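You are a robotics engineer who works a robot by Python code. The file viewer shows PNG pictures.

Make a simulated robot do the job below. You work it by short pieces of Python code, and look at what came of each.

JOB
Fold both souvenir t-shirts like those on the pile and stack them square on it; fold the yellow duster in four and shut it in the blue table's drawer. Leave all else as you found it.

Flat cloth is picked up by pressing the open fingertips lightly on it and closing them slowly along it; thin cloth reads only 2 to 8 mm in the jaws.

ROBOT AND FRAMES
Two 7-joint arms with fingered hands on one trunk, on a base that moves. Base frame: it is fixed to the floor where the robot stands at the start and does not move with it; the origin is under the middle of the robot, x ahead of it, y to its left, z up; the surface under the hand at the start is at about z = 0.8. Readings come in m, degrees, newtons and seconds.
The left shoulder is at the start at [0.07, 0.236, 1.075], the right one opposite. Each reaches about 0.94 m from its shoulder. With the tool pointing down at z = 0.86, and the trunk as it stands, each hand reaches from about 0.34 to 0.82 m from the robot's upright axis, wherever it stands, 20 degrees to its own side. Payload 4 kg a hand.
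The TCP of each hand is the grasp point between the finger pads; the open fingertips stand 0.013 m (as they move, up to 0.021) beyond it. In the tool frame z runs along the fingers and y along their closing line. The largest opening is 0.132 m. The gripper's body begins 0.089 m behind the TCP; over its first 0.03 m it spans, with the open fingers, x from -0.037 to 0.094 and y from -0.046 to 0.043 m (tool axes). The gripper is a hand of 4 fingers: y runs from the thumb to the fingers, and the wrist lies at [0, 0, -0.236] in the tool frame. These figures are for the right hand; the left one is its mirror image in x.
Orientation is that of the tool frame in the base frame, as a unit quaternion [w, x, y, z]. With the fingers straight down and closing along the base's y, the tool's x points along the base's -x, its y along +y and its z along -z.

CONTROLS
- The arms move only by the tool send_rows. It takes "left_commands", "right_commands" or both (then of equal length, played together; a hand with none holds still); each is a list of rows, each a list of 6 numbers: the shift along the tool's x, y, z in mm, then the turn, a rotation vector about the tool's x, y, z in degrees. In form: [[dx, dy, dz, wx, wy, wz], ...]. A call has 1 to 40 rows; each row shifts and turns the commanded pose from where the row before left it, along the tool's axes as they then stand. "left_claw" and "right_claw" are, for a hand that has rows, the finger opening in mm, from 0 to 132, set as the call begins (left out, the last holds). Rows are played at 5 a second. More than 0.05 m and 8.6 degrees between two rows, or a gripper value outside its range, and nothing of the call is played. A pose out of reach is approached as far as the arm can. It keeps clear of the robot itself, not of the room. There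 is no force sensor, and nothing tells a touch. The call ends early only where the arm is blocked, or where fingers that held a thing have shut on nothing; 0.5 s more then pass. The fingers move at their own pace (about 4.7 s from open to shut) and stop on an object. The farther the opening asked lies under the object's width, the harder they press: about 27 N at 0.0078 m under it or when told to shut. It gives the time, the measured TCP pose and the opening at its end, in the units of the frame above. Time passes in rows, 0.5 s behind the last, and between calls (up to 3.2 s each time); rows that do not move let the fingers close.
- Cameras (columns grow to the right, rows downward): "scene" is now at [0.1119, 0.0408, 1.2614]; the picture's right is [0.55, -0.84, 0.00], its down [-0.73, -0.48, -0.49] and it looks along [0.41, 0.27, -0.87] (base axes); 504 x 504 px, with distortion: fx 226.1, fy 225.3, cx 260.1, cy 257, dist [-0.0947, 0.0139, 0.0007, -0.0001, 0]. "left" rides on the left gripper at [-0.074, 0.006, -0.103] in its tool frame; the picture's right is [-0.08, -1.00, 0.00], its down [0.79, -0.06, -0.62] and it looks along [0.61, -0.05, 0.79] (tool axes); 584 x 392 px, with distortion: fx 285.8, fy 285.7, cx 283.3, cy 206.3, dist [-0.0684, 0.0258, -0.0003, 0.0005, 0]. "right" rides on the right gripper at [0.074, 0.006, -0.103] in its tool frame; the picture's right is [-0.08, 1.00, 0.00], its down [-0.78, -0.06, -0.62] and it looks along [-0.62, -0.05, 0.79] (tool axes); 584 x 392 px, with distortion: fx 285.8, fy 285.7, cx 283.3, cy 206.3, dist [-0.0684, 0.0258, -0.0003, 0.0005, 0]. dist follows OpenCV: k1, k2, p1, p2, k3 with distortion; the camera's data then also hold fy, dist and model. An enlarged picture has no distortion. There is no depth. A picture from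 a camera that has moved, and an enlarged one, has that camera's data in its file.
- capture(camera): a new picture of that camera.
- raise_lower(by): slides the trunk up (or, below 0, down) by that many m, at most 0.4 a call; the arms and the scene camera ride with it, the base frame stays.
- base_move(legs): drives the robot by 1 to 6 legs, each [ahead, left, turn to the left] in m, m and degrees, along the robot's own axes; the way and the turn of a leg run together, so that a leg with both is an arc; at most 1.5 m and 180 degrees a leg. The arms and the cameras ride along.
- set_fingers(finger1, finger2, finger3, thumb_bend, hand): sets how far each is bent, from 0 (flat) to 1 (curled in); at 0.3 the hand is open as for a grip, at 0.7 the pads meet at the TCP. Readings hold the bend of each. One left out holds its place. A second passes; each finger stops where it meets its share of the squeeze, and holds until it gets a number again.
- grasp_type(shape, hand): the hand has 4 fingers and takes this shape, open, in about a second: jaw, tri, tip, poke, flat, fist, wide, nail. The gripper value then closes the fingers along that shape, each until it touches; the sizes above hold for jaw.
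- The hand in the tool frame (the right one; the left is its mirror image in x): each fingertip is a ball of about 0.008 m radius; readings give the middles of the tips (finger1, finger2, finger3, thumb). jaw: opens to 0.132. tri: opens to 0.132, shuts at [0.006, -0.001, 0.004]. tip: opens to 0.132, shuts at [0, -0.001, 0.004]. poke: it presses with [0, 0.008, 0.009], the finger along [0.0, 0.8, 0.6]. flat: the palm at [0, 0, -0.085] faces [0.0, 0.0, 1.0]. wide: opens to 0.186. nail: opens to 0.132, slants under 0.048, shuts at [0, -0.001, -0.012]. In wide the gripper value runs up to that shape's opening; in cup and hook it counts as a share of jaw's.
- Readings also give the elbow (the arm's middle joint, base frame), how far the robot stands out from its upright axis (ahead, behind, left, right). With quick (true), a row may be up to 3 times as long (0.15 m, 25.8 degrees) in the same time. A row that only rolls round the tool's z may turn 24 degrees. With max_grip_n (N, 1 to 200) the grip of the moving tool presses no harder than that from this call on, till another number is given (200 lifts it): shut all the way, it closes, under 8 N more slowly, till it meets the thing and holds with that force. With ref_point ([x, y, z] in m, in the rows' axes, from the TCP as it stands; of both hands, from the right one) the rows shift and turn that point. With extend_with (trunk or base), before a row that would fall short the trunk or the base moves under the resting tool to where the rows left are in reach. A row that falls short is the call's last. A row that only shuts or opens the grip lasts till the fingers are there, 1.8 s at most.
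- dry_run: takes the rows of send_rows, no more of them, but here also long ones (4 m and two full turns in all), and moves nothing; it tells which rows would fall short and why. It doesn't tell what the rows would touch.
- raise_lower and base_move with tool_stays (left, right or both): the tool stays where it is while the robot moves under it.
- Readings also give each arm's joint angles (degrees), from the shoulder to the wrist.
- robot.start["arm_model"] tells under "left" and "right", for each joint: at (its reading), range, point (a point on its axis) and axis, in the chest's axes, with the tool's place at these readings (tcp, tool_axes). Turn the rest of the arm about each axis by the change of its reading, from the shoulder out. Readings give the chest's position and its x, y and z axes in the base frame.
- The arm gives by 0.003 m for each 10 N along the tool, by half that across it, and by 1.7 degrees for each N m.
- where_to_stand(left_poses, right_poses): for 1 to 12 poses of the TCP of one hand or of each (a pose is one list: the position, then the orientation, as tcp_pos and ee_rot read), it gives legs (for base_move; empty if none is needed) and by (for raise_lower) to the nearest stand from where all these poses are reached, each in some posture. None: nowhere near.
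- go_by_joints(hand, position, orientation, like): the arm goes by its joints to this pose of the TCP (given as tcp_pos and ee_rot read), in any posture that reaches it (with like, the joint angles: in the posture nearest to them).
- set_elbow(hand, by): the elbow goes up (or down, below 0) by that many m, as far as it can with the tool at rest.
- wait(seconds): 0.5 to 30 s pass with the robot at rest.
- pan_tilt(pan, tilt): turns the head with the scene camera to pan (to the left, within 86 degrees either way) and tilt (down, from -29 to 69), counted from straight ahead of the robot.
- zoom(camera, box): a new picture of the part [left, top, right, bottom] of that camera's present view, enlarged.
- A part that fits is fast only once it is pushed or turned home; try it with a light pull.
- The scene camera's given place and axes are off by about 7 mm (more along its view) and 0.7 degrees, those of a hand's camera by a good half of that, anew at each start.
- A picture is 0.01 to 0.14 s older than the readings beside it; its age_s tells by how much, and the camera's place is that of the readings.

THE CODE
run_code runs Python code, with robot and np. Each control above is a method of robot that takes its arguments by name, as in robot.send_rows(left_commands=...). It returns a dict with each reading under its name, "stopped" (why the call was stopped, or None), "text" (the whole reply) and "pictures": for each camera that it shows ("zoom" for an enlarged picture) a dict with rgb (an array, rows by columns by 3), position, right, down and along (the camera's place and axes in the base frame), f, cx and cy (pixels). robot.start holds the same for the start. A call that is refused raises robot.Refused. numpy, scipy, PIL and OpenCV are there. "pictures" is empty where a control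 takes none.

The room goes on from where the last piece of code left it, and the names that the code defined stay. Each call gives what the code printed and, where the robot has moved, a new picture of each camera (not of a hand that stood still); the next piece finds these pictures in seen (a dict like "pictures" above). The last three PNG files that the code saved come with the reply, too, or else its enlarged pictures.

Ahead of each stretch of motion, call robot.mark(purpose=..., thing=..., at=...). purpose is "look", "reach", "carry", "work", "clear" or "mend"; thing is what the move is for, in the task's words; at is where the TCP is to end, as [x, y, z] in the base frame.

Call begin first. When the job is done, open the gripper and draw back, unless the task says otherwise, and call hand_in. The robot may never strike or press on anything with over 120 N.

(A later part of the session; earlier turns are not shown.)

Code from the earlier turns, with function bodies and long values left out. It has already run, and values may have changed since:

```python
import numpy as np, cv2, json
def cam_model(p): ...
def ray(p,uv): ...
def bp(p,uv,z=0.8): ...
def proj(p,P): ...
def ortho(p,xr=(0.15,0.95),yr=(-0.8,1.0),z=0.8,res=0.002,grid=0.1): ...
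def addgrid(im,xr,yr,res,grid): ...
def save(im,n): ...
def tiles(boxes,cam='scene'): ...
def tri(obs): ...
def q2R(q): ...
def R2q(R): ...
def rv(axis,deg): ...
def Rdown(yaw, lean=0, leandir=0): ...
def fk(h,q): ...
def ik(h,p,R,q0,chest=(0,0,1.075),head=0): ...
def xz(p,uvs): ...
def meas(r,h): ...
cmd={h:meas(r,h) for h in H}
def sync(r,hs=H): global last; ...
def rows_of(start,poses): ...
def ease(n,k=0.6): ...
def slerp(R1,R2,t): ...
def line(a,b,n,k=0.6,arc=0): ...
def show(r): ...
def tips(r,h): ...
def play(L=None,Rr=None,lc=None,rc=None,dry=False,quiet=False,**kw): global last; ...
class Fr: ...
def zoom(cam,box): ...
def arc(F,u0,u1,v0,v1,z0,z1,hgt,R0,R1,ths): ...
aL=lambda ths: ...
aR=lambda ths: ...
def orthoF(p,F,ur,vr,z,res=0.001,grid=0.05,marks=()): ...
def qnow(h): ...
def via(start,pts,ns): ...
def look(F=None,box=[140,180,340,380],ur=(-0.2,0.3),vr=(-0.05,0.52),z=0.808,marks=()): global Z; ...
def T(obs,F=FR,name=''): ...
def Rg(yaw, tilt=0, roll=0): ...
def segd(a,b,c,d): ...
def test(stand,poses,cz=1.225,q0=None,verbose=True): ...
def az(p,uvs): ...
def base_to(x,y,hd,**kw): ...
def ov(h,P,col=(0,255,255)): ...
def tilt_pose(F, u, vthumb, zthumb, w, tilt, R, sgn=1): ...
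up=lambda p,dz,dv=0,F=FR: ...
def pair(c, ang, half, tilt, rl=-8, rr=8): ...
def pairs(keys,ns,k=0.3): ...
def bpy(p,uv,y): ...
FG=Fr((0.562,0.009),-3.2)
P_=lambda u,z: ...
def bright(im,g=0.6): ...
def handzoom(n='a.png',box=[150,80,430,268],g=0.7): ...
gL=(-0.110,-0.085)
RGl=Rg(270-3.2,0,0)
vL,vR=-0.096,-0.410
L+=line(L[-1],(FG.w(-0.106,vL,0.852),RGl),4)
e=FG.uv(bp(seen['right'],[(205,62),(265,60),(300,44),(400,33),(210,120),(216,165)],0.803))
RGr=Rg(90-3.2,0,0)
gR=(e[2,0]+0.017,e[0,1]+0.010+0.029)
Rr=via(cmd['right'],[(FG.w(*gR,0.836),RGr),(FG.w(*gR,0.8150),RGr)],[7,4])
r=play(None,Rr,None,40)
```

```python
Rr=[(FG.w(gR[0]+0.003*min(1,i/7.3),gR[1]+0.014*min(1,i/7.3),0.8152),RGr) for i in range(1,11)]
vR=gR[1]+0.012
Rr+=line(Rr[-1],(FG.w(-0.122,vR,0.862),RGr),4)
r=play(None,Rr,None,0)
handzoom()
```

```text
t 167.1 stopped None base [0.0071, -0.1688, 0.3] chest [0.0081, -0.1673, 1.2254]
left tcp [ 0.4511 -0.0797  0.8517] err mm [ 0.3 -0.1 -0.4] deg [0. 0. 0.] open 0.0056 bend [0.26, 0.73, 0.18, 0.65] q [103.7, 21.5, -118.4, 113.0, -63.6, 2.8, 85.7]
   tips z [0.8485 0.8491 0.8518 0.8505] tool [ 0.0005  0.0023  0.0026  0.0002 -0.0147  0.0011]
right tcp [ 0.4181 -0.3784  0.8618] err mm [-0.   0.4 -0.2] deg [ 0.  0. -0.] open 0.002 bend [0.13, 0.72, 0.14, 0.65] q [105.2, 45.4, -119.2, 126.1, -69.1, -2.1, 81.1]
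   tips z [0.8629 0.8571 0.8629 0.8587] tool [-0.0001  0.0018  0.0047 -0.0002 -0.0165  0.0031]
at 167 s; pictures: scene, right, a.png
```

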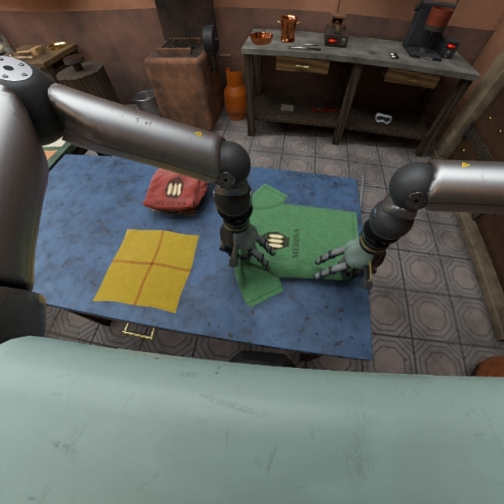

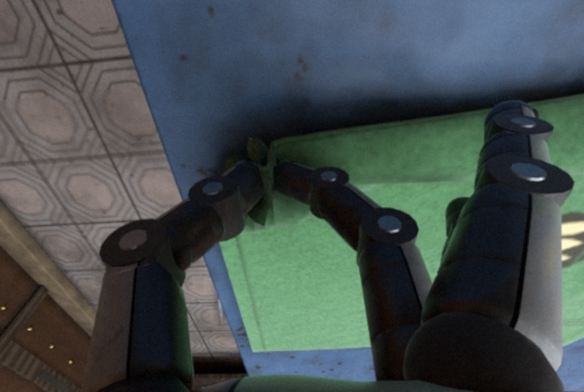

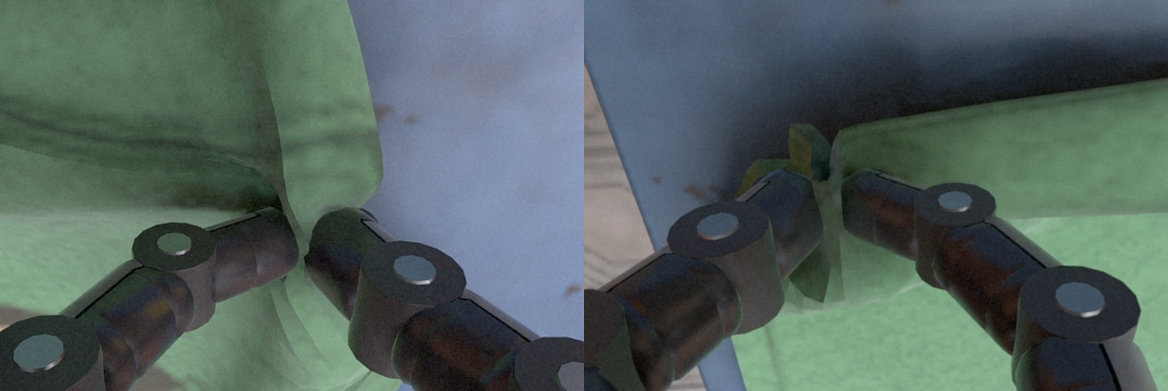

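```python
robot.mark(purpose='work',thing='turn the green t-shirt over and fold its first side',at=list(FG.w(0.03,-0.39,0.83)))
vL,vR=-0.094,-0.391
def GL(u,z,ro=0,v=None): return (FG.w(u,vL if v is None else v,z),Rg(270-3.2,0,ro))
def GR(u,z,ro=0,v=None): return (FG.w(u,vR if v is None else v,z),Rg(90-3.2,0,-ro))
L=via(cmd['left'],[GL(-0.05,0.98,8),GL(-0.06,1.13,12),GL(-0.13,1.195,15),GL(-0.275,1.195,15)],[7,7,5,9])
Rr=via(cmd['right'],[GR(-0.05,1.02,8),GR(-0.06,1.175,12),GR(-0.13,1.24,15),GR(-0.275,1.24,15)],[7,7,5,9])
d=play(L,Rr,dry=True)
if 'every row is in reach' in d['text']: r=play(L,Rr)
```

```text
right hand would fall short: row 26, 28 (row 26: joint 1, 5 at its end (1 is at the shoulder); short by 0.018 m and 0.0 degrees; another posture of the arm reaches the last pose; with extend_with the robot looks for a place from which the rows are in reach)
left fingertips at the last pose, as now bent (base frame): [[0.255, -0.146, 1.197], [0.282, -0.071, 1.192], [0.3, -0.156, 1.189], [0.283, -0.054, 1.193]]
right fingertips at the last pose, as now bent (base frame): [[0.248, -0.275, 1.246], [0.264, -0.363, 1.235], [0.292, -0.282, 1.233], [0.263, -0.382, 1.237]]
at 167 s; pictures: scene
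```

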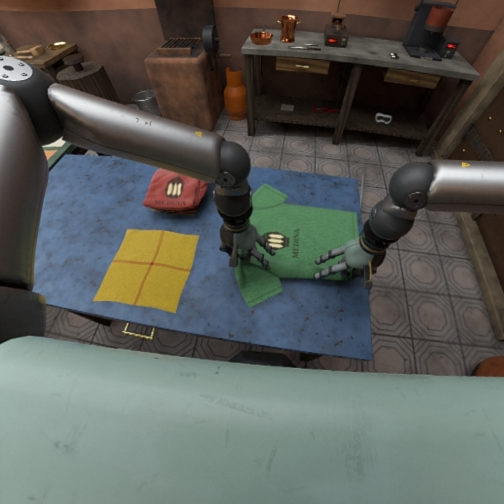

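```python
for ro in (0,-10):
    L=via(cmd['left'],[GL(-0.05,0.98,0),GL(-0.06,1.13,ro/2),GL(-0.13,1.19,ro),GL(-0.265,1.19,ro)],[7,7,5,9])
    Rr=via(cmd['right'],[GR(-0.05,1.02,0),GR(-0.06,1.175,ro/2),GR(-0.13,1.235,ro),GR(-0.265,1.235,ro)],[7,7,5,9])
    d=play(L,Rr,dry=True)
    if 'every row is in reach' in d['text']: 
        r=play(L,Rr);break
```

```text
right hand would fall short: row 28 (row 28: joint 1, 5 at its end (1 is at the shoulder); short by 0.012 m and 0.0 degrees; another posture of the arm reaches the last pose; with extend_with the robot looks for a place from which the rows are in reach)
left fingertips at the last pose, as now bent (base frame): [[0.265, -0.146, 1.186], [0.292, -0.072, 1.187], [0.31, -0.157, 1.19], [0.293, -0.055, 1.188]]
right fingertips at the last pose, as now bent (base frame): [[0.257, -0.276, 1.236], [0.275, -0.364, 1.23], [0.303, -0.283, 1.235], [0.274, -0.383, 1.232]]
right hand would fall short: row 28 (row 28: joint 1, 5 at its end (1 is at the shoulder); short by 0.012 m and 0.0 degrees; another posture of the arm reaches the last pose; with extend_with the robot looks for a place from which the rows are in reach)
left fingertips at the last pose, as now bent (base frame): [[0.266, -0.146, 1.182], [0.293, -0.072, 1.187], [0.31, -0.157, 1.194], [0.294, -0.055, 1.188]]
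right fingertips at the last pose, as now bent (base frame): [[0.257, -0.276, 1.232], [0.276, -0.364, 1.23], [0.302, -0.282, 1.239], [0.275, -0.383, 1.232]]
at 167 s; pictures: scene
```

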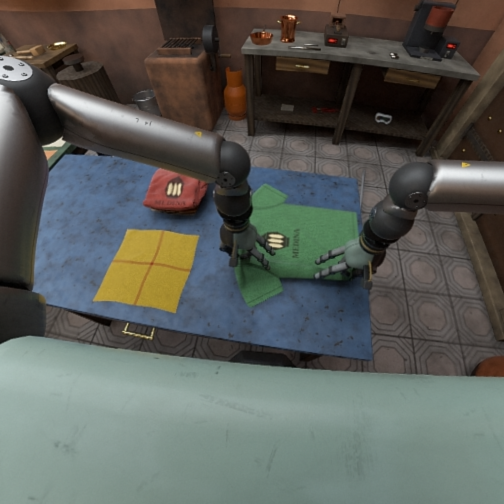

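```python
L=via(cmd['left'],[GL(-0.05,0.98,0),GL(-0.06,1.13,0),GL(-0.12,1.19,0),GL(-0.238,1.19,0)],[7,7,5,8])
Rr=via(cmd['right'],[GR(-0.05,1.02,0),GR(-0.06,1.175,0),GR(-0.12,1.235,0),GR(-0.238,1.235,0)],[7,7,5,8])
d=play(L,Rr,dry=True)
if 'every row is in reach' in d['text']: 
    r=play(L,Rr);save(bright(zoom('scene',[130,130,460,460])['rgb'],0.8),'b.png')
```

```text
every row is in reach
left fingertips at the last pose, as now bent (base frame): [[0.292, -0.148, 1.186], [0.319, -0.073, 1.187], [0.337, -0.158, 1.19], [0.32, -0.056, 1.188]]
right fingertips at the last pose, as now bent (base frame): [[0.284, -0.277, 1.236], [0.302, -0.366, 1.23], [0.33, -0.284, 1.235], [0.301, -0.385, 1.232]]
t 173.2 stopped None base [0.0071, -0.1688, 0.3] chest [0.0055, -0.1669, 1.2245]
left tcp [ 0.319  -0.0713  1.1903] err mm [-0.1  0.3  0.3] deg [ 0.1 -0.  -0.1] open 0.0053 bend [0.26, 0.73, 0.18, 0.65] q [153.3, 30.8, -100.8, 129.3, -69.2, 55.5, 100.4]
   tips z [1.1866 1.1877 1.1898 1.1892] tool [ 0.0005  0.0023  0.0026  0.0002 -0.0147  0.0011]
right tcp [ 0.3016 -0.3667  1.2351] err mm [-0.9  1.4  0.1] deg [-0.2 -0.1  0.1] open 0.002 bend [0.18, 0.72, 0.27, 0.65] q [169.8, 43.2, -112.8, 130.8, -83.7, 64.4, 82.3]
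   tips z [1.234  1.2304 1.2317 1.2321] tool [-0.0001  0.0018  0.0047 -0.0002 -0.0165  0.0031]
at 173 s; pictures: scene, right, left, b.png
```

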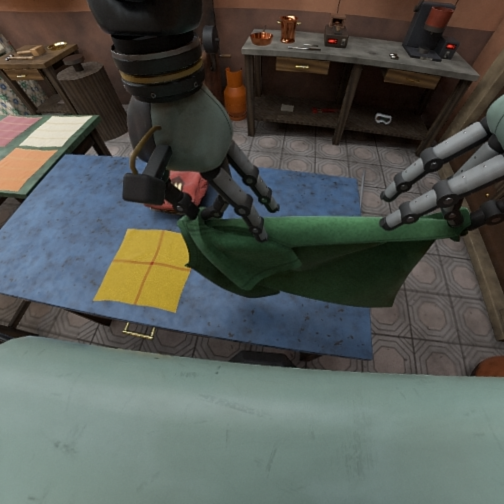

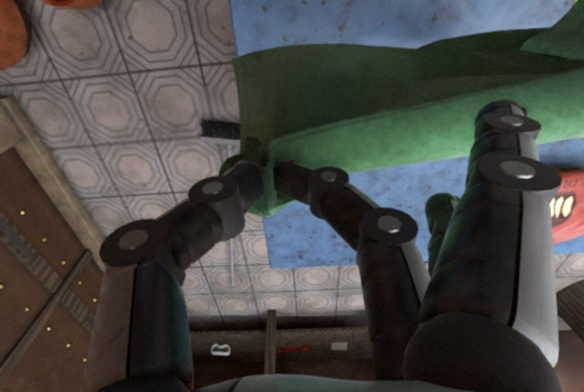

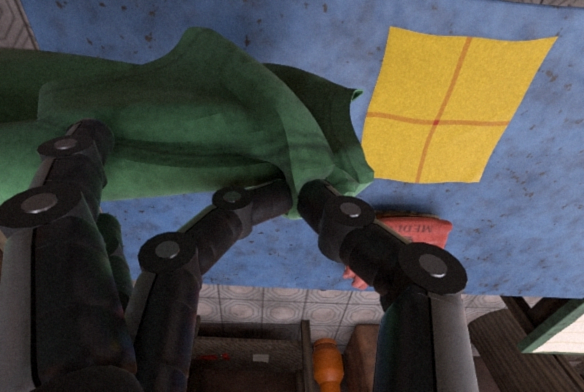

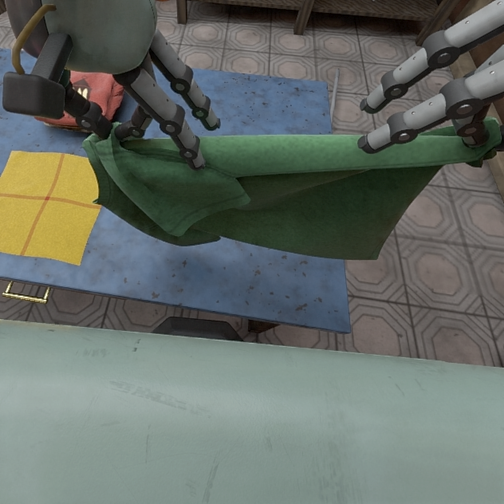

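```python
PL=dict(seen)
T([(PL['scene'],(392,306)),(PL['right'],(233,61))],FG,'low hem corner')
T([(PL['scene'],(186,262)),(PL['left'],(362,92))],FG,'low collar point')
T([(PL['scene'],(242,290)),(PL['left'],(193,27))],FG,'upper sleeve tip')
T([(PL['scene'],(302,265)),(PL['left'],(38,88)),(PL['right'],(519,48))],FG,'upper cuff corner')
save(bright(zoom('scene',[175,205,325,355])['rgb'],0.6),'a.png');save(bright(zoom('left',[0,0,390,262])['rgb'],0.6),'b.png')
```

```text
low hem corner uv [-0.2433 -0.4535] z 0.9514 res [0.0002 0.0002]
low collar point uv [-0.2435 -0.0228] z 1.0353 res [0.0001 0.0001]
upper sleeve tip uv [-0.2941 -0.1498] z 1.0815 res [0.0074 0.0074]
upper cuff corner uv [-0.2663 -0.2302] z 1.1301 res [0.003  0.0074 0.0045]
at 175 s; pictures: a.png, b.png
```

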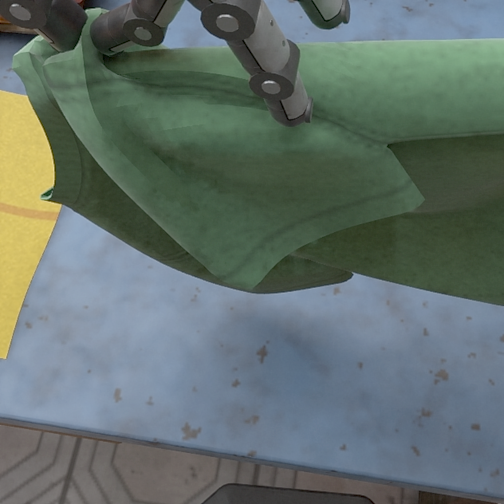

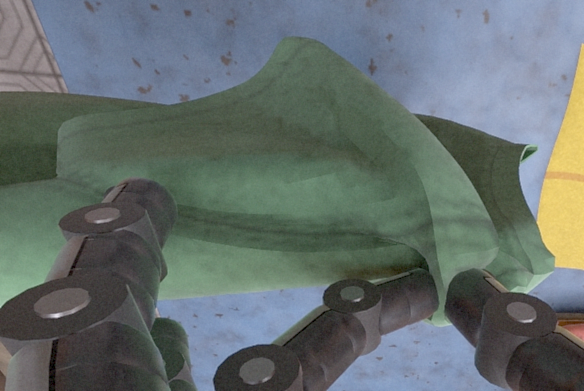

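```python
vL,vR=-0.083,-0.381
L=via(cmd['left'],[GL(-0.234,1.168),GL(-0.192,1.138),GL(0.035,0.915)],[3,4,18])
Rr=via(cmd['right'],[GR(-0.234,1.200),GR(-0.192,1.168),GR(0.035,0.947)],[3,4,18])
d=play(L,Rr,dry=True)
if 'every row is in reach' in d['text']: 
    r=play(L,Rr);look(FG,box=[170,150,400,380],ur=(-0.33,0.2),vr=(-0.5,0.06),z=0.805)
```

```text
every row is in reach
left fingertips at the last pose, as now bent (base frame): [[0.565, -0.152, 0.911], [0.592, -0.078, 0.912], [0.611, -0.163, 0.915], [0.593, -0.061, 0.913]]
right fingertips at the last pose, as now bent (base frame): [[0.557, -0.286, 0.947], [0.576, -0.371, 0.942], [0.603, -0.297, 0.943], [0.575, -0.39, 0.944]]
t 180.5 stopped None base [0.0071, -0.1688, 0.3] chest [0.0091, -0.1672, 1.224]
left tcp [ 0.5926 -0.0752  0.9148] err mm [ 0.3  0.6 -0.2] deg [0.3 0.1 0.1] open 0.0053 bend [0.26, 0.73, 0.18, 0.65] q [113.0, 11.4, -127.7, 84.7, -59.3, 25.2, 69.2]
   tips z [0.9109 0.9122 0.9139 0.9138] tool [ 0.0005  0.0023  0.0026  0.0002 -0.0147  0.0011]
right tcp [ 0.5757 -0.373   0.9469] err mm [ 0.   0.4 -0.1] deg [ 0.1  0.1 -0. ] open 0.0022 bend [0.18, 0.72, 0.27, 0.65] q [118.0, 29.8, -127.5, 94.9, -65.3, 22.0, 65.5]
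   tips z [0.9464 0.9422 0.9439 0.9438] tool [-0.0001  0.0018  0.0047 -0.0002 -0.0165  0.0031]
at 181 s; pictures: scene, right, left, b.png, a.png
```

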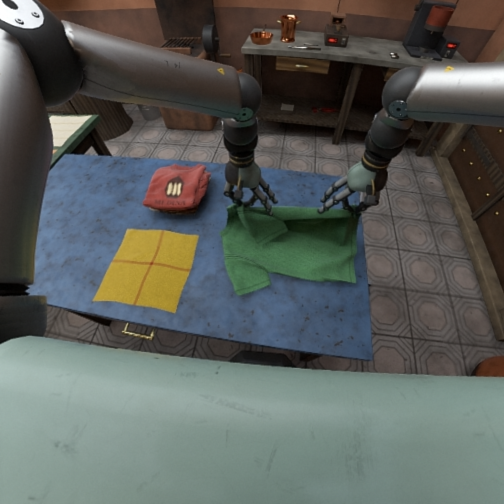

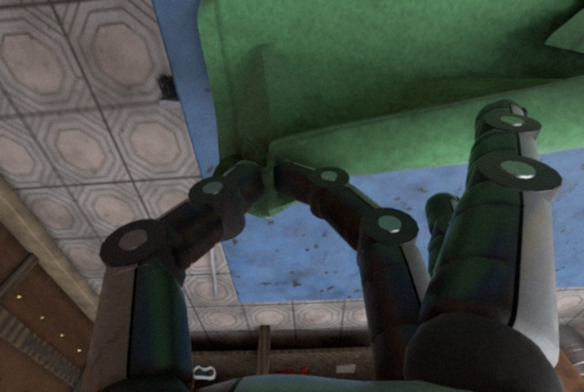

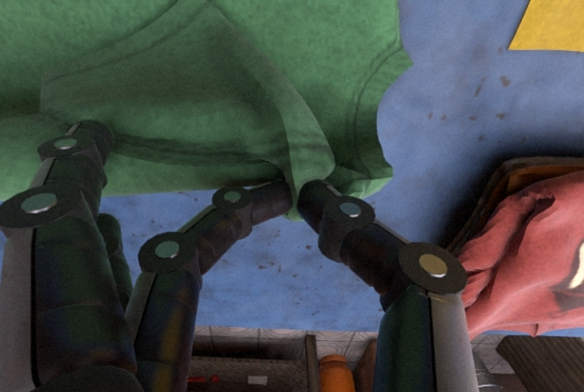

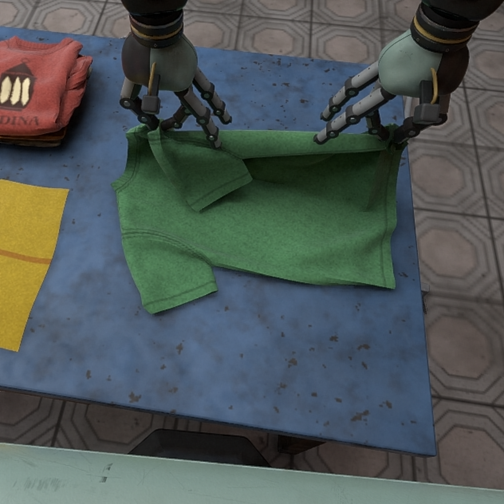

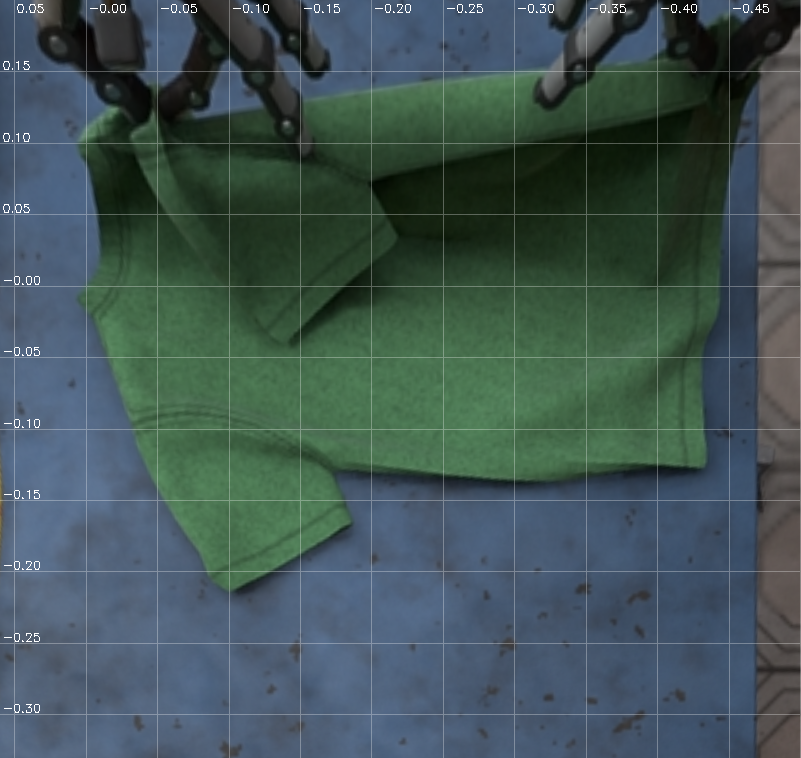

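```python
def GL(u,z,ro=0,v=None,t=0): return (FG.w(u,vL if v is None else v,z),Rg(270-3.2,t,ro))
def GR(u,z,ro=0,v=None,t=0): return (FG.w(u,vR if v is None else v,z),Rg(90-3.2,t,-ro))
L=via(cmd['left'],[GL(0.108,0.848,t=6),GL(0.124,0.833,t=8)],[7,4])
Rr=via(cmd['right'],[GR(0.128,0.860,t=6),GR(0.106,0.836,t=8)],[7,4])
d=play(L,Rr,dry=True)
if 'every row is in reach' in d['text']: 
    r=play(L,Rr);look(FG,box=[190,160,390,360],ur=(-0.25,0.22),vr=(-0.5,0.06),z=0.808,marks=(0.131,-0.047))
```

```text
every row is in reach
left fingertips at the last pose, as now bent (base frame): [[0.654, -0.157, 0.84], [0.681, -0.083, 0.831], [0.699, -0.167, 0.846], [0.682, -0.066, 0.83]]
right fingertips at the last pose, as now bent (base frame): [[0.628, -0.291, 0.848], [0.646, -0.374, 0.832], [0.673, -0.302, 0.843], [0.645, -0.393, 0.831]]
t 184.1 stopped None base [0.0071, -0.1688, 0.3] chest [0.0098, -0.1673, 1.2251]
left tcp [ 0.6812 -0.0801  0.8334] err mm [0.  0.7 0.4] deg [0.3 0.1 0.1] open 0.0053 bend [0.26, 0.73, 0.18, 0.65] q [95.7, 4.9, -127.8, 51.4, -55.8, 31.8, 51.2]
   tips z [0.8405 0.8298 0.8445 0.8303] tool [ 0.      0.0023  0.0039  0.0002 -0.0147  0.0011]
right tcp [ 0.6465 -0.377   0.8361] err mm [-0.1  0.3  0.1] deg [-0.3 -0.1 -0.1] open 0.0022 bend [0.18, 0.72, 0.27, 0.65] q [98.5, 27.2, -123.0, 71.2, -58.0, 20.9, 51.1]
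   tips z [0.8469 0.8317 0.8433 0.8308] tool [-0.0001  0.0018  0.0047 -0.0002 -0.0165  0.0031]
at 184 s; pictures: scene, right, left, b.png, a.png
```

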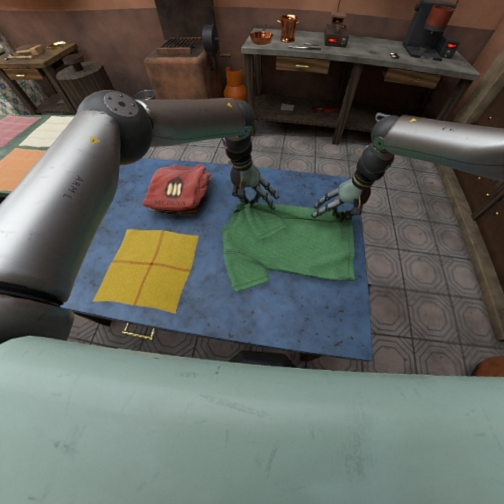

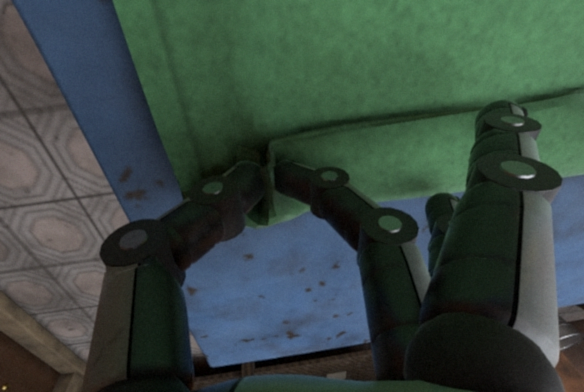

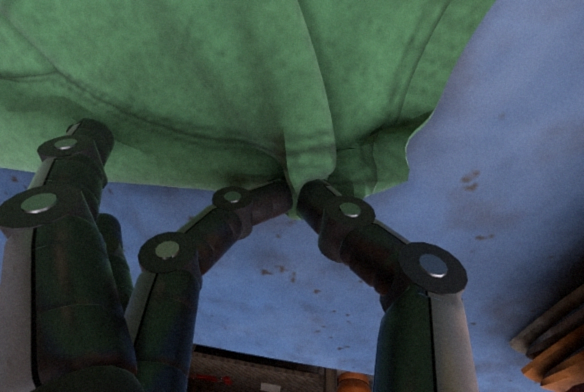

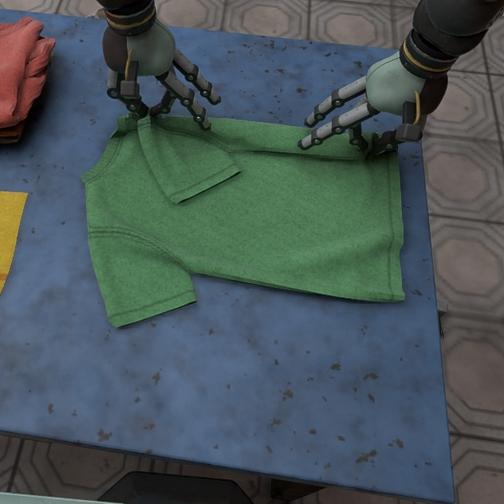

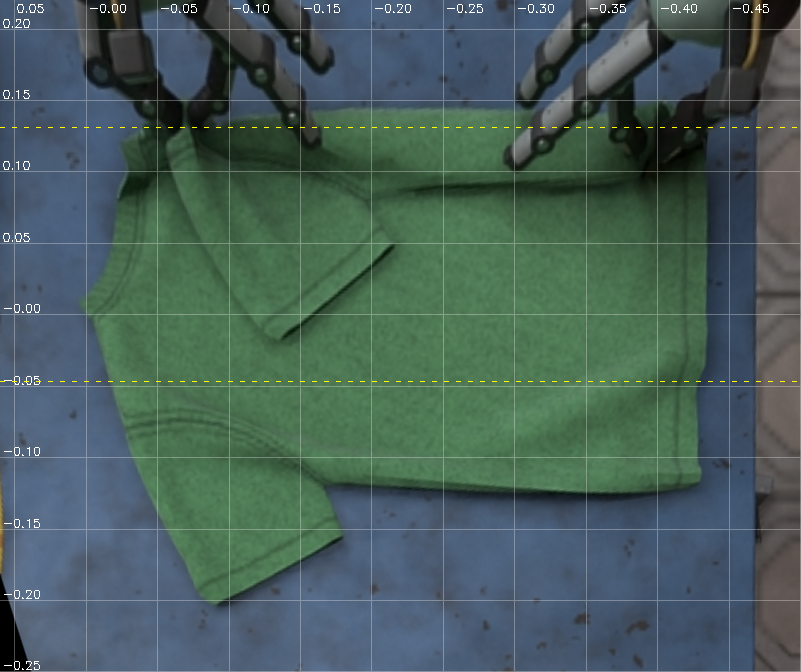

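```python
robot.mark(purpose='clear',thing='let go of the first side of the green t-shirt',at=list(FG.w(0.09,-0.385,0.87)))
L=via(cmd['left'],[GL(0.124,0.831,t=8,v=vL+0.016),GL(0.115,0.872,t=4,v=vL+0.016)],[6,3])
Rr=via(cmd['right'],[GR(0.102,0.834,t=8,v=vR-0.010),GR(0.092,0.874,t=4,v=vR-0.010)],[6,3])
r=play(L,Rr,30,30,quiet=True)
robot.mark(purpose='reach',thing='the near sleeve and hem of the green t-shirt',at=list(FG.w(-0.09,-0.41,0.817)))
Rn=Rg(176.8,0,0)
L=line(cmd['left'],(FG.w(-0.170,-0.098,0.850),Rn),15,k=0.4,arc=0.015);Rr=line(cmd['right'],(FG.w(-0.088,-0.410,0.850),Rn),15,k=0.4,arc=0.015)
r=play(L,Rr)
look(FG,box=[190,160,390,360],ur=(-0.25,0.22),vr=(-0.5,0.06),z=0.808,marks=(0.135,-0.043))
```

```text
t 190.5 stopped None base [0.0071, -0.1688, 0.3] chest [0.0078, -0.1672, 1.2238]
left tcp [ 0.3867 -0.0798  0.8506] err mm [-0.1 -0.4  0.6] deg [0.2 0.2 0.2] open 0.0294 bend [0.02, 0.61, 0.03, 0.61] q [112.0, 16.7, -127.4, 125.4, -53.6, 0.9, 8.6]
   tips z [0.8639 0.8456 0.8598 0.8462] tool [-0.0006  0.0231  0.0051  0.0001 -0.0247  0.0043]
right tcp [ 0.451  -0.3954  0.8501] err mm [-0.3  0.   0.1] deg [ 0.2 -0.  -0.1] open 0.0297 bend [0.02, 0.61, 0.0, 0.61] q [107.6, 44.4, -124.9, 119.3, -64.3, 0.2, -15.3]
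   tips z [0.8599 0.8453 0.8619 0.8472] tool [-0.0001  0.0228  0.0048 -0.0006 -0.0243  0.0029]
at 191 s; pictures: scene, right, left, b.png, a.png
```

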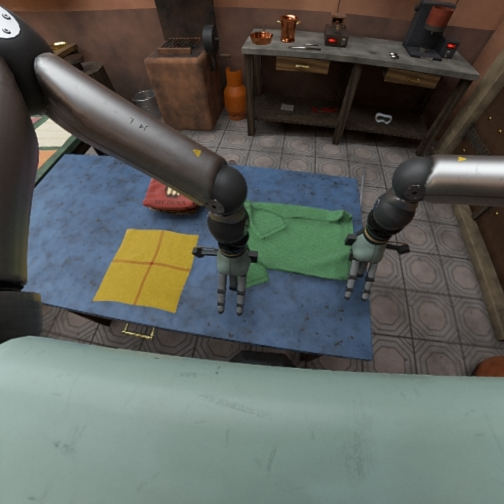

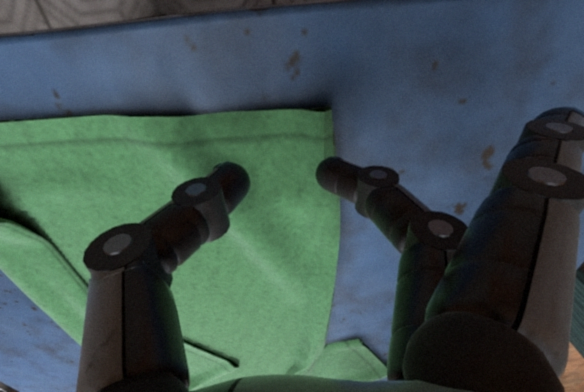

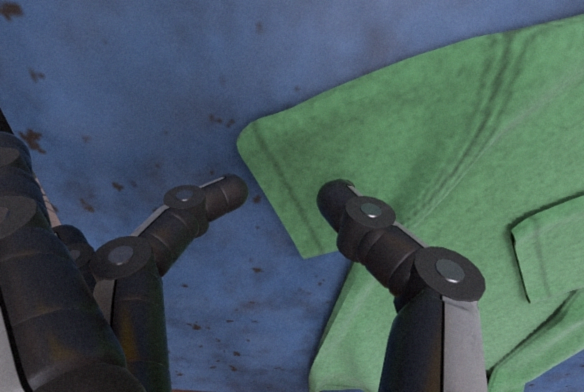

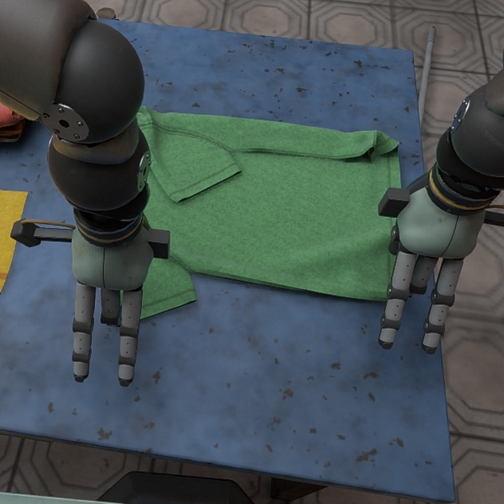

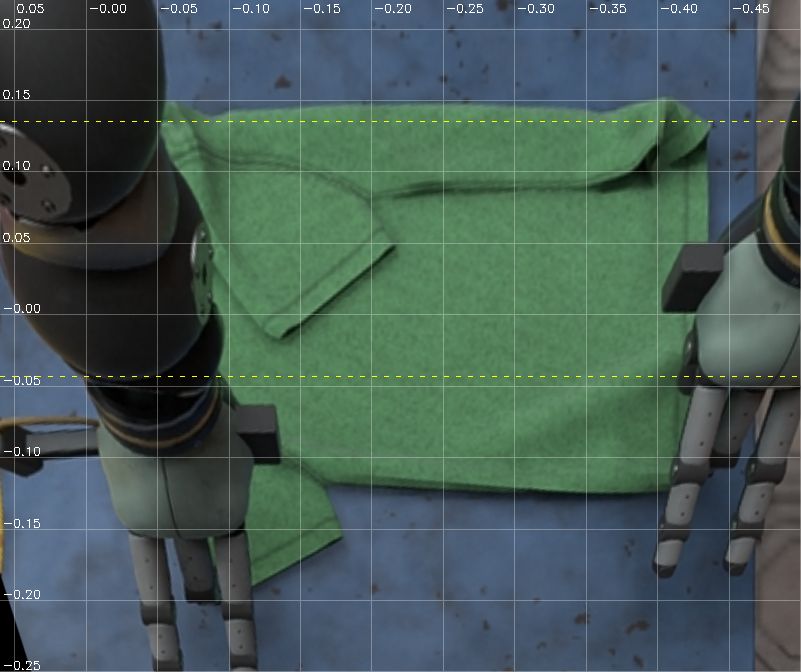

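```python
a=FG.uv(bp(seen['left'],[(236,143),(245,124),(303,259),(400,62)],0.804));b=FG.uv(bp(seen['right'],[(332,110),(338,190),(100,117)],0.804));print(a,b)
gL=(a[0,0]+0.009+0.023,a[0,1]+0.001);gR=((b[0,0]+b[1,0])/2+0.007+0.023,b[0,1]+0.020);print(gL,gR)
r=play(line(cmd['left'],(FG.w(*gL,0.8128),Rn),5,k=0.9),line(cmd['right'],(FG.w(*gR,0.8152),Rn),5,k=0.9))
handzoom()
```

```text
[[-0.1971 -0.0964]
 [-0.192  -0.0847]
 [-0.1471 -0.1898]
 [-0.1174 -0.0467]] [[-0.1157 -0.4304]
 [-0.1208 -0.3778]
 [ 0.0109 -0.4376]]
(np.float64(-0.16506805181793444), np.float64(-0.09542627112717465)) (np.float64(-0.08827382145539531), np.float64(-0.4104033253961091))
t 191.8 stopped None base [0.0071, -0.1688, 0.3] chest [0.0063, -0.167, 1.2253]
left tcp [ 0.3912 -0.0773  0.8164] err mm [-0.7 -0.2  3.6] deg [ 0.2 -0.   0.2] open 0.03 bend [0.02, 0.61, 0.03, 0.61] q [105.3, 17.3, -127.5, 121.7, -54.7, -3.7, 5.0]
   tips z [0.8293 0.8113 0.8252 0.812 ] tool [-0.0006  0.0231  0.0051  0.0007 -0.0239  0.0044]
right tcp [ 0.4507 -0.3954  0.8188] err mm [-0.3  0.4  3.6] deg [ 0.3 -0.2 -0.1] open 0.0305 bend [0.02, 0.61, 0.0, 0.61] q [101.0, 44.5, -122.9, 116.4, -63.7, -4.1, -17.6]
   tips z [0.8283 0.8139 0.8304 0.816 ] tool [-0.0001  0.0228  0.0048 -0.0006 -0.0243  0.0029]
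at 192 s; pictures: scene, right, left, a.png
```

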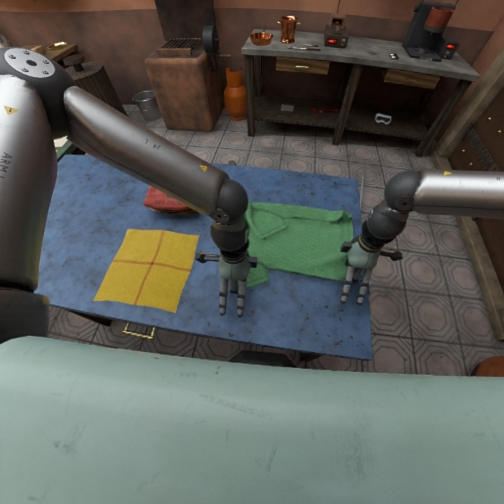

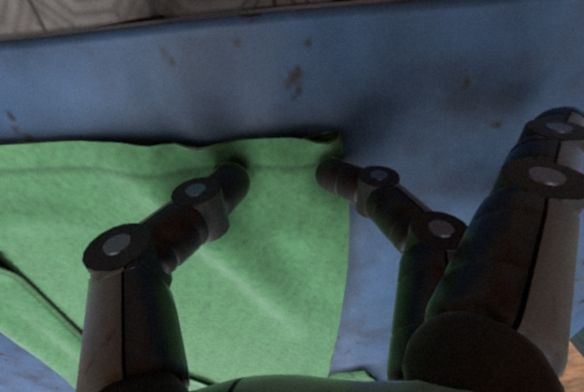

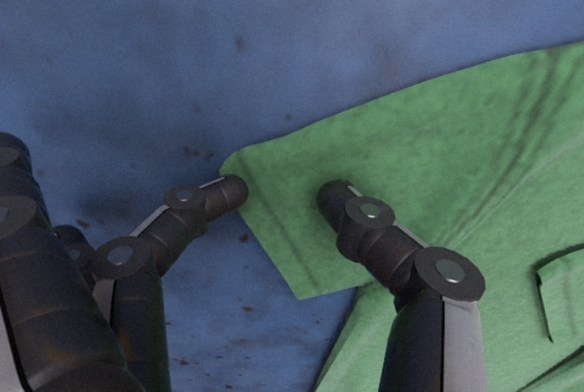

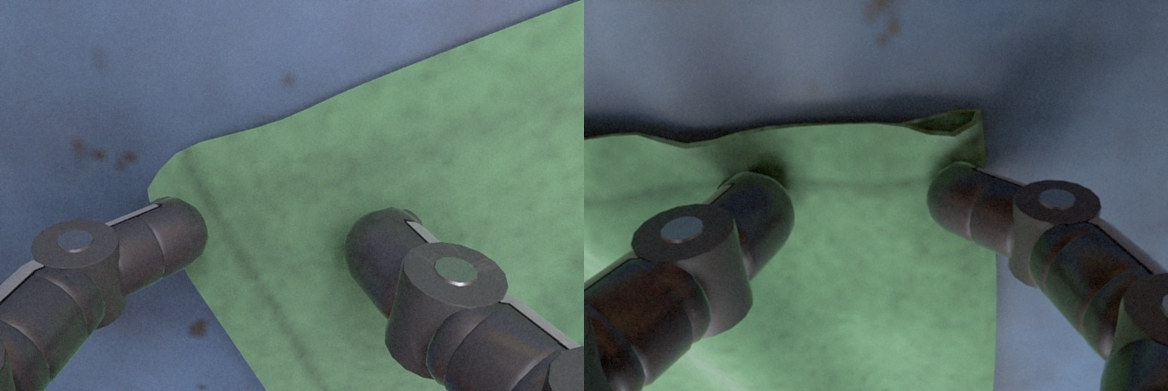

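```python
robot.mark(purpose='work',thing='fold the near side of the green t-shirt in',at=list(FG.w(0.055,gL[1],0.845)))
RnL=Rg(176.8,0.5,0);RnR=Rg(176.8,1.5,0)
L=[(FG.w(gL[0]+0.013*min(1,i/5.5),gL[1],0.8132),RnL) for i in range(1,9)]
Rr=[(FG.w(gR[0]+0.013*min(1,i/5.5),gR[1],0.8155),RnR) for i in range(1,9)]
L+=via(L[-1],[(FG.w(-0.147,gL[1],0.823),RnL),(FG.w(-0.085,gL[1],0.884),Rg(176.8,8,0))],[1,5])
Rr+=via(Rr[-1],[(FG.w(-0.072,gR[1],0.823),RnR),(FG.w(-0.050,gR[1],0.846),Rg(176.8,14,0))],[1,5])
r=play(L,Rr,0,0)
handzoom();save(bright(zoom('scene',[190,160,390,360])['rgb'],0.8),'b.png')
```

```text
t 195.1 stopped None base [0.0071, -0.1688, 0.3] chest [0.0088, -0.1674, 1.2239]
left tcp [ 0.4722 -0.0824  0.8848] err mm [ 0.4 -0.9  0.8] deg [-0.2  0.1  0.1] open 0.0 bend [0.22, 0.7, 0.2, 0.7] q [112.1, 16.3, -125.1, 104.1, -58.6, 21.7, -8.5]
   tips z [0.8943 0.8801 0.8959 0.8805] tool [-0.0005  0.0085  0.006   0.0001 -0.0081  0.0032]
right tcp [ 0.4892 -0.3978  0.8463] err mm [0.  0.2 0.3] deg [-0.1 -0.1  0.1] open 0.0017 bend [0.26, 0.7, 0.26, 0.69] q [102.0, 36.0, -121.2, 96.3, -71.7, 19.0, -28.9]
   tips z [0.8614 0.8431 0.8617 0.841 ] tool [-0.0006  0.0082  0.0053 -0.0005 -0.0093  0.0032]
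at 196 s; pictures: scene, right, left, a.png, b.png
```

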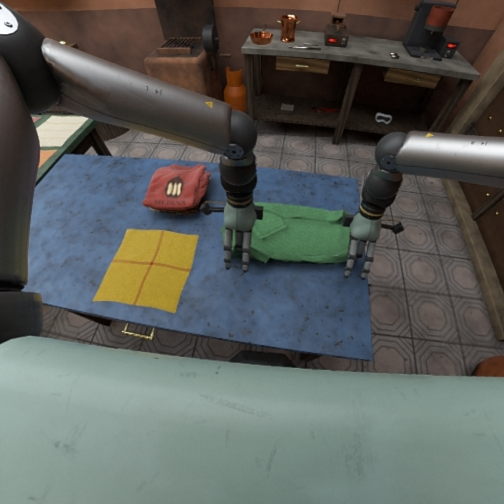

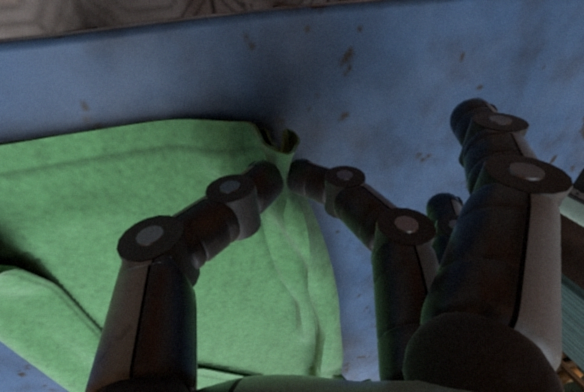

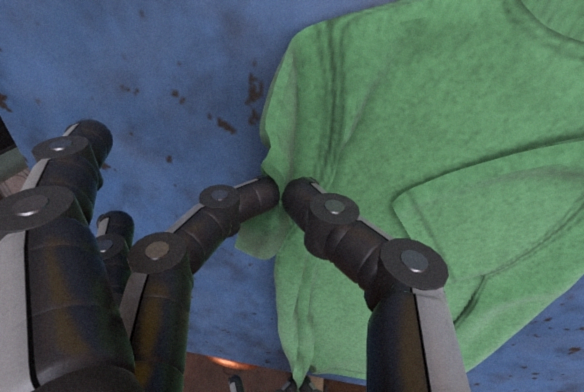

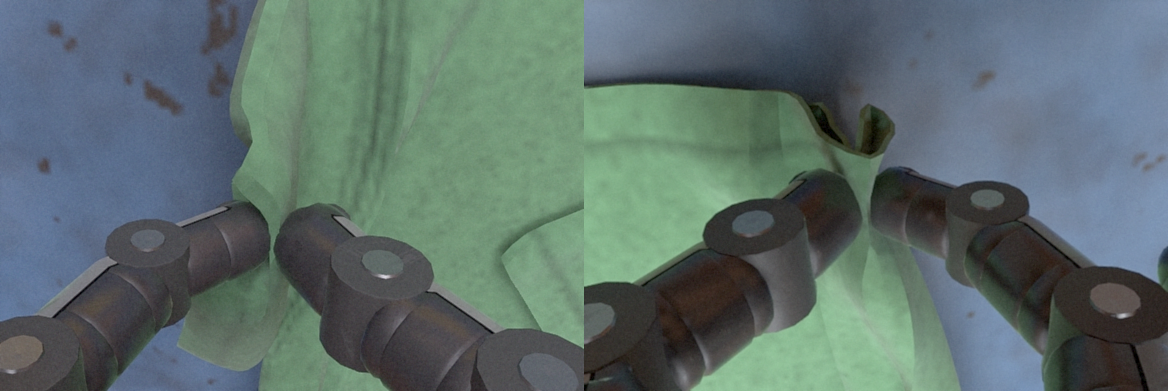

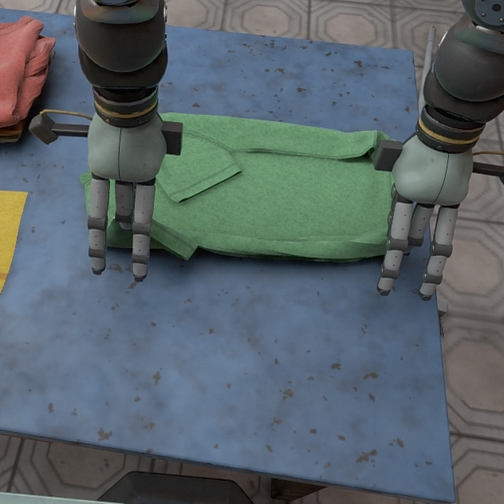

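```python
L=via(cmd['left'],[(FG.w(-0.038,gL[1],0.918),Rg(176.8,16,0)),(FG.w(0.040,gL[1],0.852),Rg(176.8,22,0))],[4,6])
Rr=via(cmd['right'],[(FG.w(-0.038,gR[1],0.851),Rg(176.8,27,0)),(FG.w(-0.018,gR[1],0.842),Rg(176.8,38,0))],[4,6])
d=play(L,Rr,dry=True)
if 'every row is in reach' in d['text']: 
    r=play(L,Rr);look(FG,box=[190,160,390,360],ur=(-0.15,0.22),vr=(-0.5,0.06),z=0.81,marks=(0.143,-0.034))
```

```text
left hand would fall short: row 10 (row 10: joint 3 at its end (1 is at the shoulder); short by 0.01 m and 1.0 degrees; the last pose is in reach with the trunk moved by 0.05 m; with extend_with the robot looks for a place from which the rows are in reach)
right hand would fall short: row 10 (row 10: joint 3, 5 at its end (1 is at the shoulder); short by 0.003 m and 2.0 degrees; the last pose is in reach with the trunk moved by 0.15 m; with extend_with the robot looks for a place from which the rows are in reach)
left fingertips at the last pose, as now bent (base frame): [[0.525, -0.062, 0.879], [0.587, -0.088, 0.85], [0.52, -0.107, 0.88], [0.604, -0.089, 0.846]]
right fingertips at the last pose, as now bent (base frame): [[0.457, -0.419, 0.886], [0.512, -0.399, 0.843], [0.458, -0.373, 0.887], [0.526, -0.4, 0.834]]
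at 196 s; pictures: scene
```

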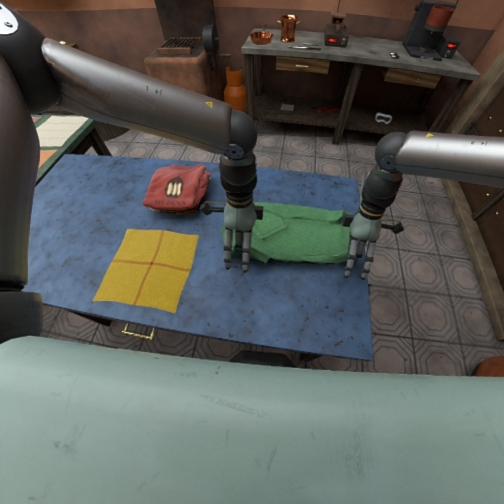

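```python
zl=zoom('scene',[280,335,340,395]);save(bright(zl['rgb'],0.5),'a.png')
print(bp(seen['scene'],[(299,356),(303,360),(299,352)],0.0))
yg=90-3.2
pk=('pick',(FG.w(0.122,-0.41,0.817),Rg(yg,0,-3)),(FG.w(-0.012,-0.41,0.817),Rg(yg,0,12)))
tp=('top',(FG.w(0.122,-0.21,1.0),Rg(yg,-10,-3)),(FG.w(-0.012,-0.21,1.0),Rg(yg,-10,12)))
pl=('place',(FG.w(0.122,-0.04,0.845),Rg(yg,-15,-3)),(FG.w(-0.012,-0.04,0.845),Rg(yg,-15,10)))
fo=('fold',(FG.w(0.122,-0.21,0.82),Rg(yg,22,-4)),(FG.w(-0.012,-0.21,0.82),Rg(yg,22,11)))
q0={'left':np.array([100,10,-120,80,-60,20,-80.]),'right':np.array([100,30,-115,110,-60,0,50.])}
test((0.12,-0.06,-32),[pk,tp],q0=q0);test((0.13,-0.06,-3),[tp,pl],q0=q0);test((0.13,-0.06,-24),[fo],q0=q0)
fin=[('fin',(FG.w(0.06,gL[1],0.845),Rg(176.8,28,0)),(FG.w(-0.012,gR[1],0.84),Rg(176.8,42,0)))]
test((0.10,-0.10,-10),fin);test((0.12,-0.06,-20),fin);test((0.12,-0.06,-32),fin)
```

```text
[[ 0.2865 -0.3729  0.    ]
 [ 0.2661 -0.3966  0.    ]
 [ 0.3089 -0.3724  0.    ]]
(0.12, -0.06, -32) 1.225 worst 0.0
pick | l [  91.  -13. -134.   37.  -60.   38.  -92.] e0 a0 | r [  92.   25. -112.  102.  -61.  -11.   47.] e0 a0 d 0.173
top | l [ 120.   37. -119.  102.  -65.   23.  -86.] e0 a0 | r [ 128.  -11. -110.  104.  -64.   17.   85.] e0 a0 d 0.181
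(0.13, -0.06, -3) 1.225 worst 0.0
top | l [ 115.   -6. -117.   71.  -59.   38.  -97.] e0 a0 | r [ 133.   16. -120.  131.  -66.   14.  106.] e0 a0 d 0.166
place | l [  95.   23. -112.   87.  -57.   15. -114.] e0 a0 | r [ 106.  -18. -120.   96.  -71.    8.  109.] e0 a0 d 0.164
(0.13, -0.06, -24) 1.225 worst 0.0
fold | l [  97.  -13. -141.   56.  -73.   38.  -96.] e0 a0 | r [  79.   27. -100.  111.  -55.  -13.   59.] e0 a0 d 0.175
(0.1, -0.1, -10) 1.225 worst 7.2
fin | l [ 100.    6. -134.   68.  -65.   51.  -25.] e0 a0 | r [  96.    5. -147.   58.  -84.   61.  -65.] e5 a1 d 0.315
(0.12, -0.06, -20) 1.225 worst 23.9
fin | l [ 100.   21. -128.   81.  -64.   42.  -15.] e0 a0 | r [  96.   -3. -147.   55.  -84.   59.  -69.] e16 a4 d 0.314
(0.12, -0.06, -32) 1.225 worst 51.8
fin | l [ 101.   41. -125.   94.  -67.   34.  -12.] e0 a0 | r [  95.  -17. -147.   49.  -84.   59.  -71.] e35 a8 d 0.317
at 196 s; pictures: a.png
```

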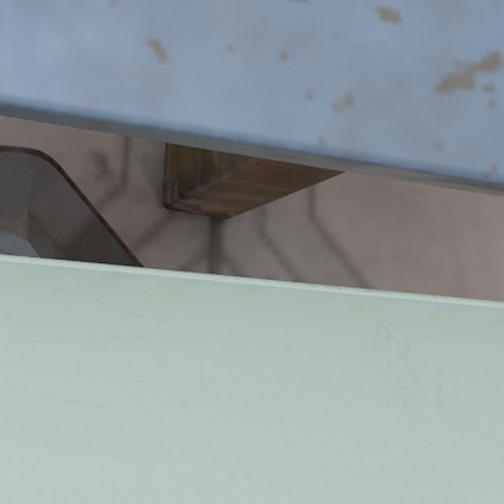

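```python
r=base_to(0.11,-0.08,-3,tool_stays='both')
L=via(cmd['left'],[(FG.w(-0.038,gL[1],0.918),Rg(176.8,18,0)),(FG.w(0.040,gL[1],0.852),Rg(176.8,30,0))],[4,6])
Rr=via(cmd['right'],[(FG.w(-0.038,gR[1],0.851),Rg(176.8,27,0)),(FG.w(-0.018,gR[1],0.842),Rg(176.8,38,0))],[4,6])
d=play(L,Rr,dry=True)
if 'every row is in reach' in d['text']: 
    r=play(L,Rr);look(FG,box=[230,180,430,380],ur=(-0.15,0.22),vr=(-0.5,0.06),z=0.81,marks=(0.143,-0.034))
```

```text
base [0.1031, -0.0787, -2.6] None
every row is in reach
left fingertips at the last pose, as now bent (base frame): [[0.529, -0.061, 0.888], [0.587, -0.087, 0.851], [0.527, -0.107, 0.888], [0.603, -0.088, 0.845]]
right fingertips at the last pose, as now bent (base frame): [[0.457, -0.419, 0.886], [0.512, -0.399, 0.843], [0.459, -0.373, 0.887], [0.527, -0.4, 0.834]]
t 202.4 stopped None base [0.1031, -0.0787, -2.6] chest [0.1105, -0.0807, 1.2246]
left tcp [ 0.5969 -0.0878  0.8521] err mm [0.3 0.7 0.1] deg [ 0.  -0.2  0.2] open 0.0 bend [0.26, 0.69, 0.26, 0.7] q [100.7, -6.3, -134.8, 63.6, -63.8, 56.8, -23.3]
   tips z [0.8892 0.8514 0.8883 0.8454] tool [ 0.0007  0.0086  0.0057 -0.0001 -0.0081  0.0031]
right tcp [ 0.5219 -0.3994  0.8415] err mm [ 0.8  0.4 -0.5] deg [-0.2  0.1 -0. ] open 0.0017 bend [0.27, 0.7, 0.26, 0.69] q [101.3, 26.4, -139.3, 78.6, -78.6, 45.9, -52.1]
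   tips z [0.8863 0.8424 0.8858 0.8332] tool [-0.0006  0.0082  0.0053 -0.0005 -0.0093  0.0032]
at 202 s; pictures: scene, right, left, b.png, a.png
```

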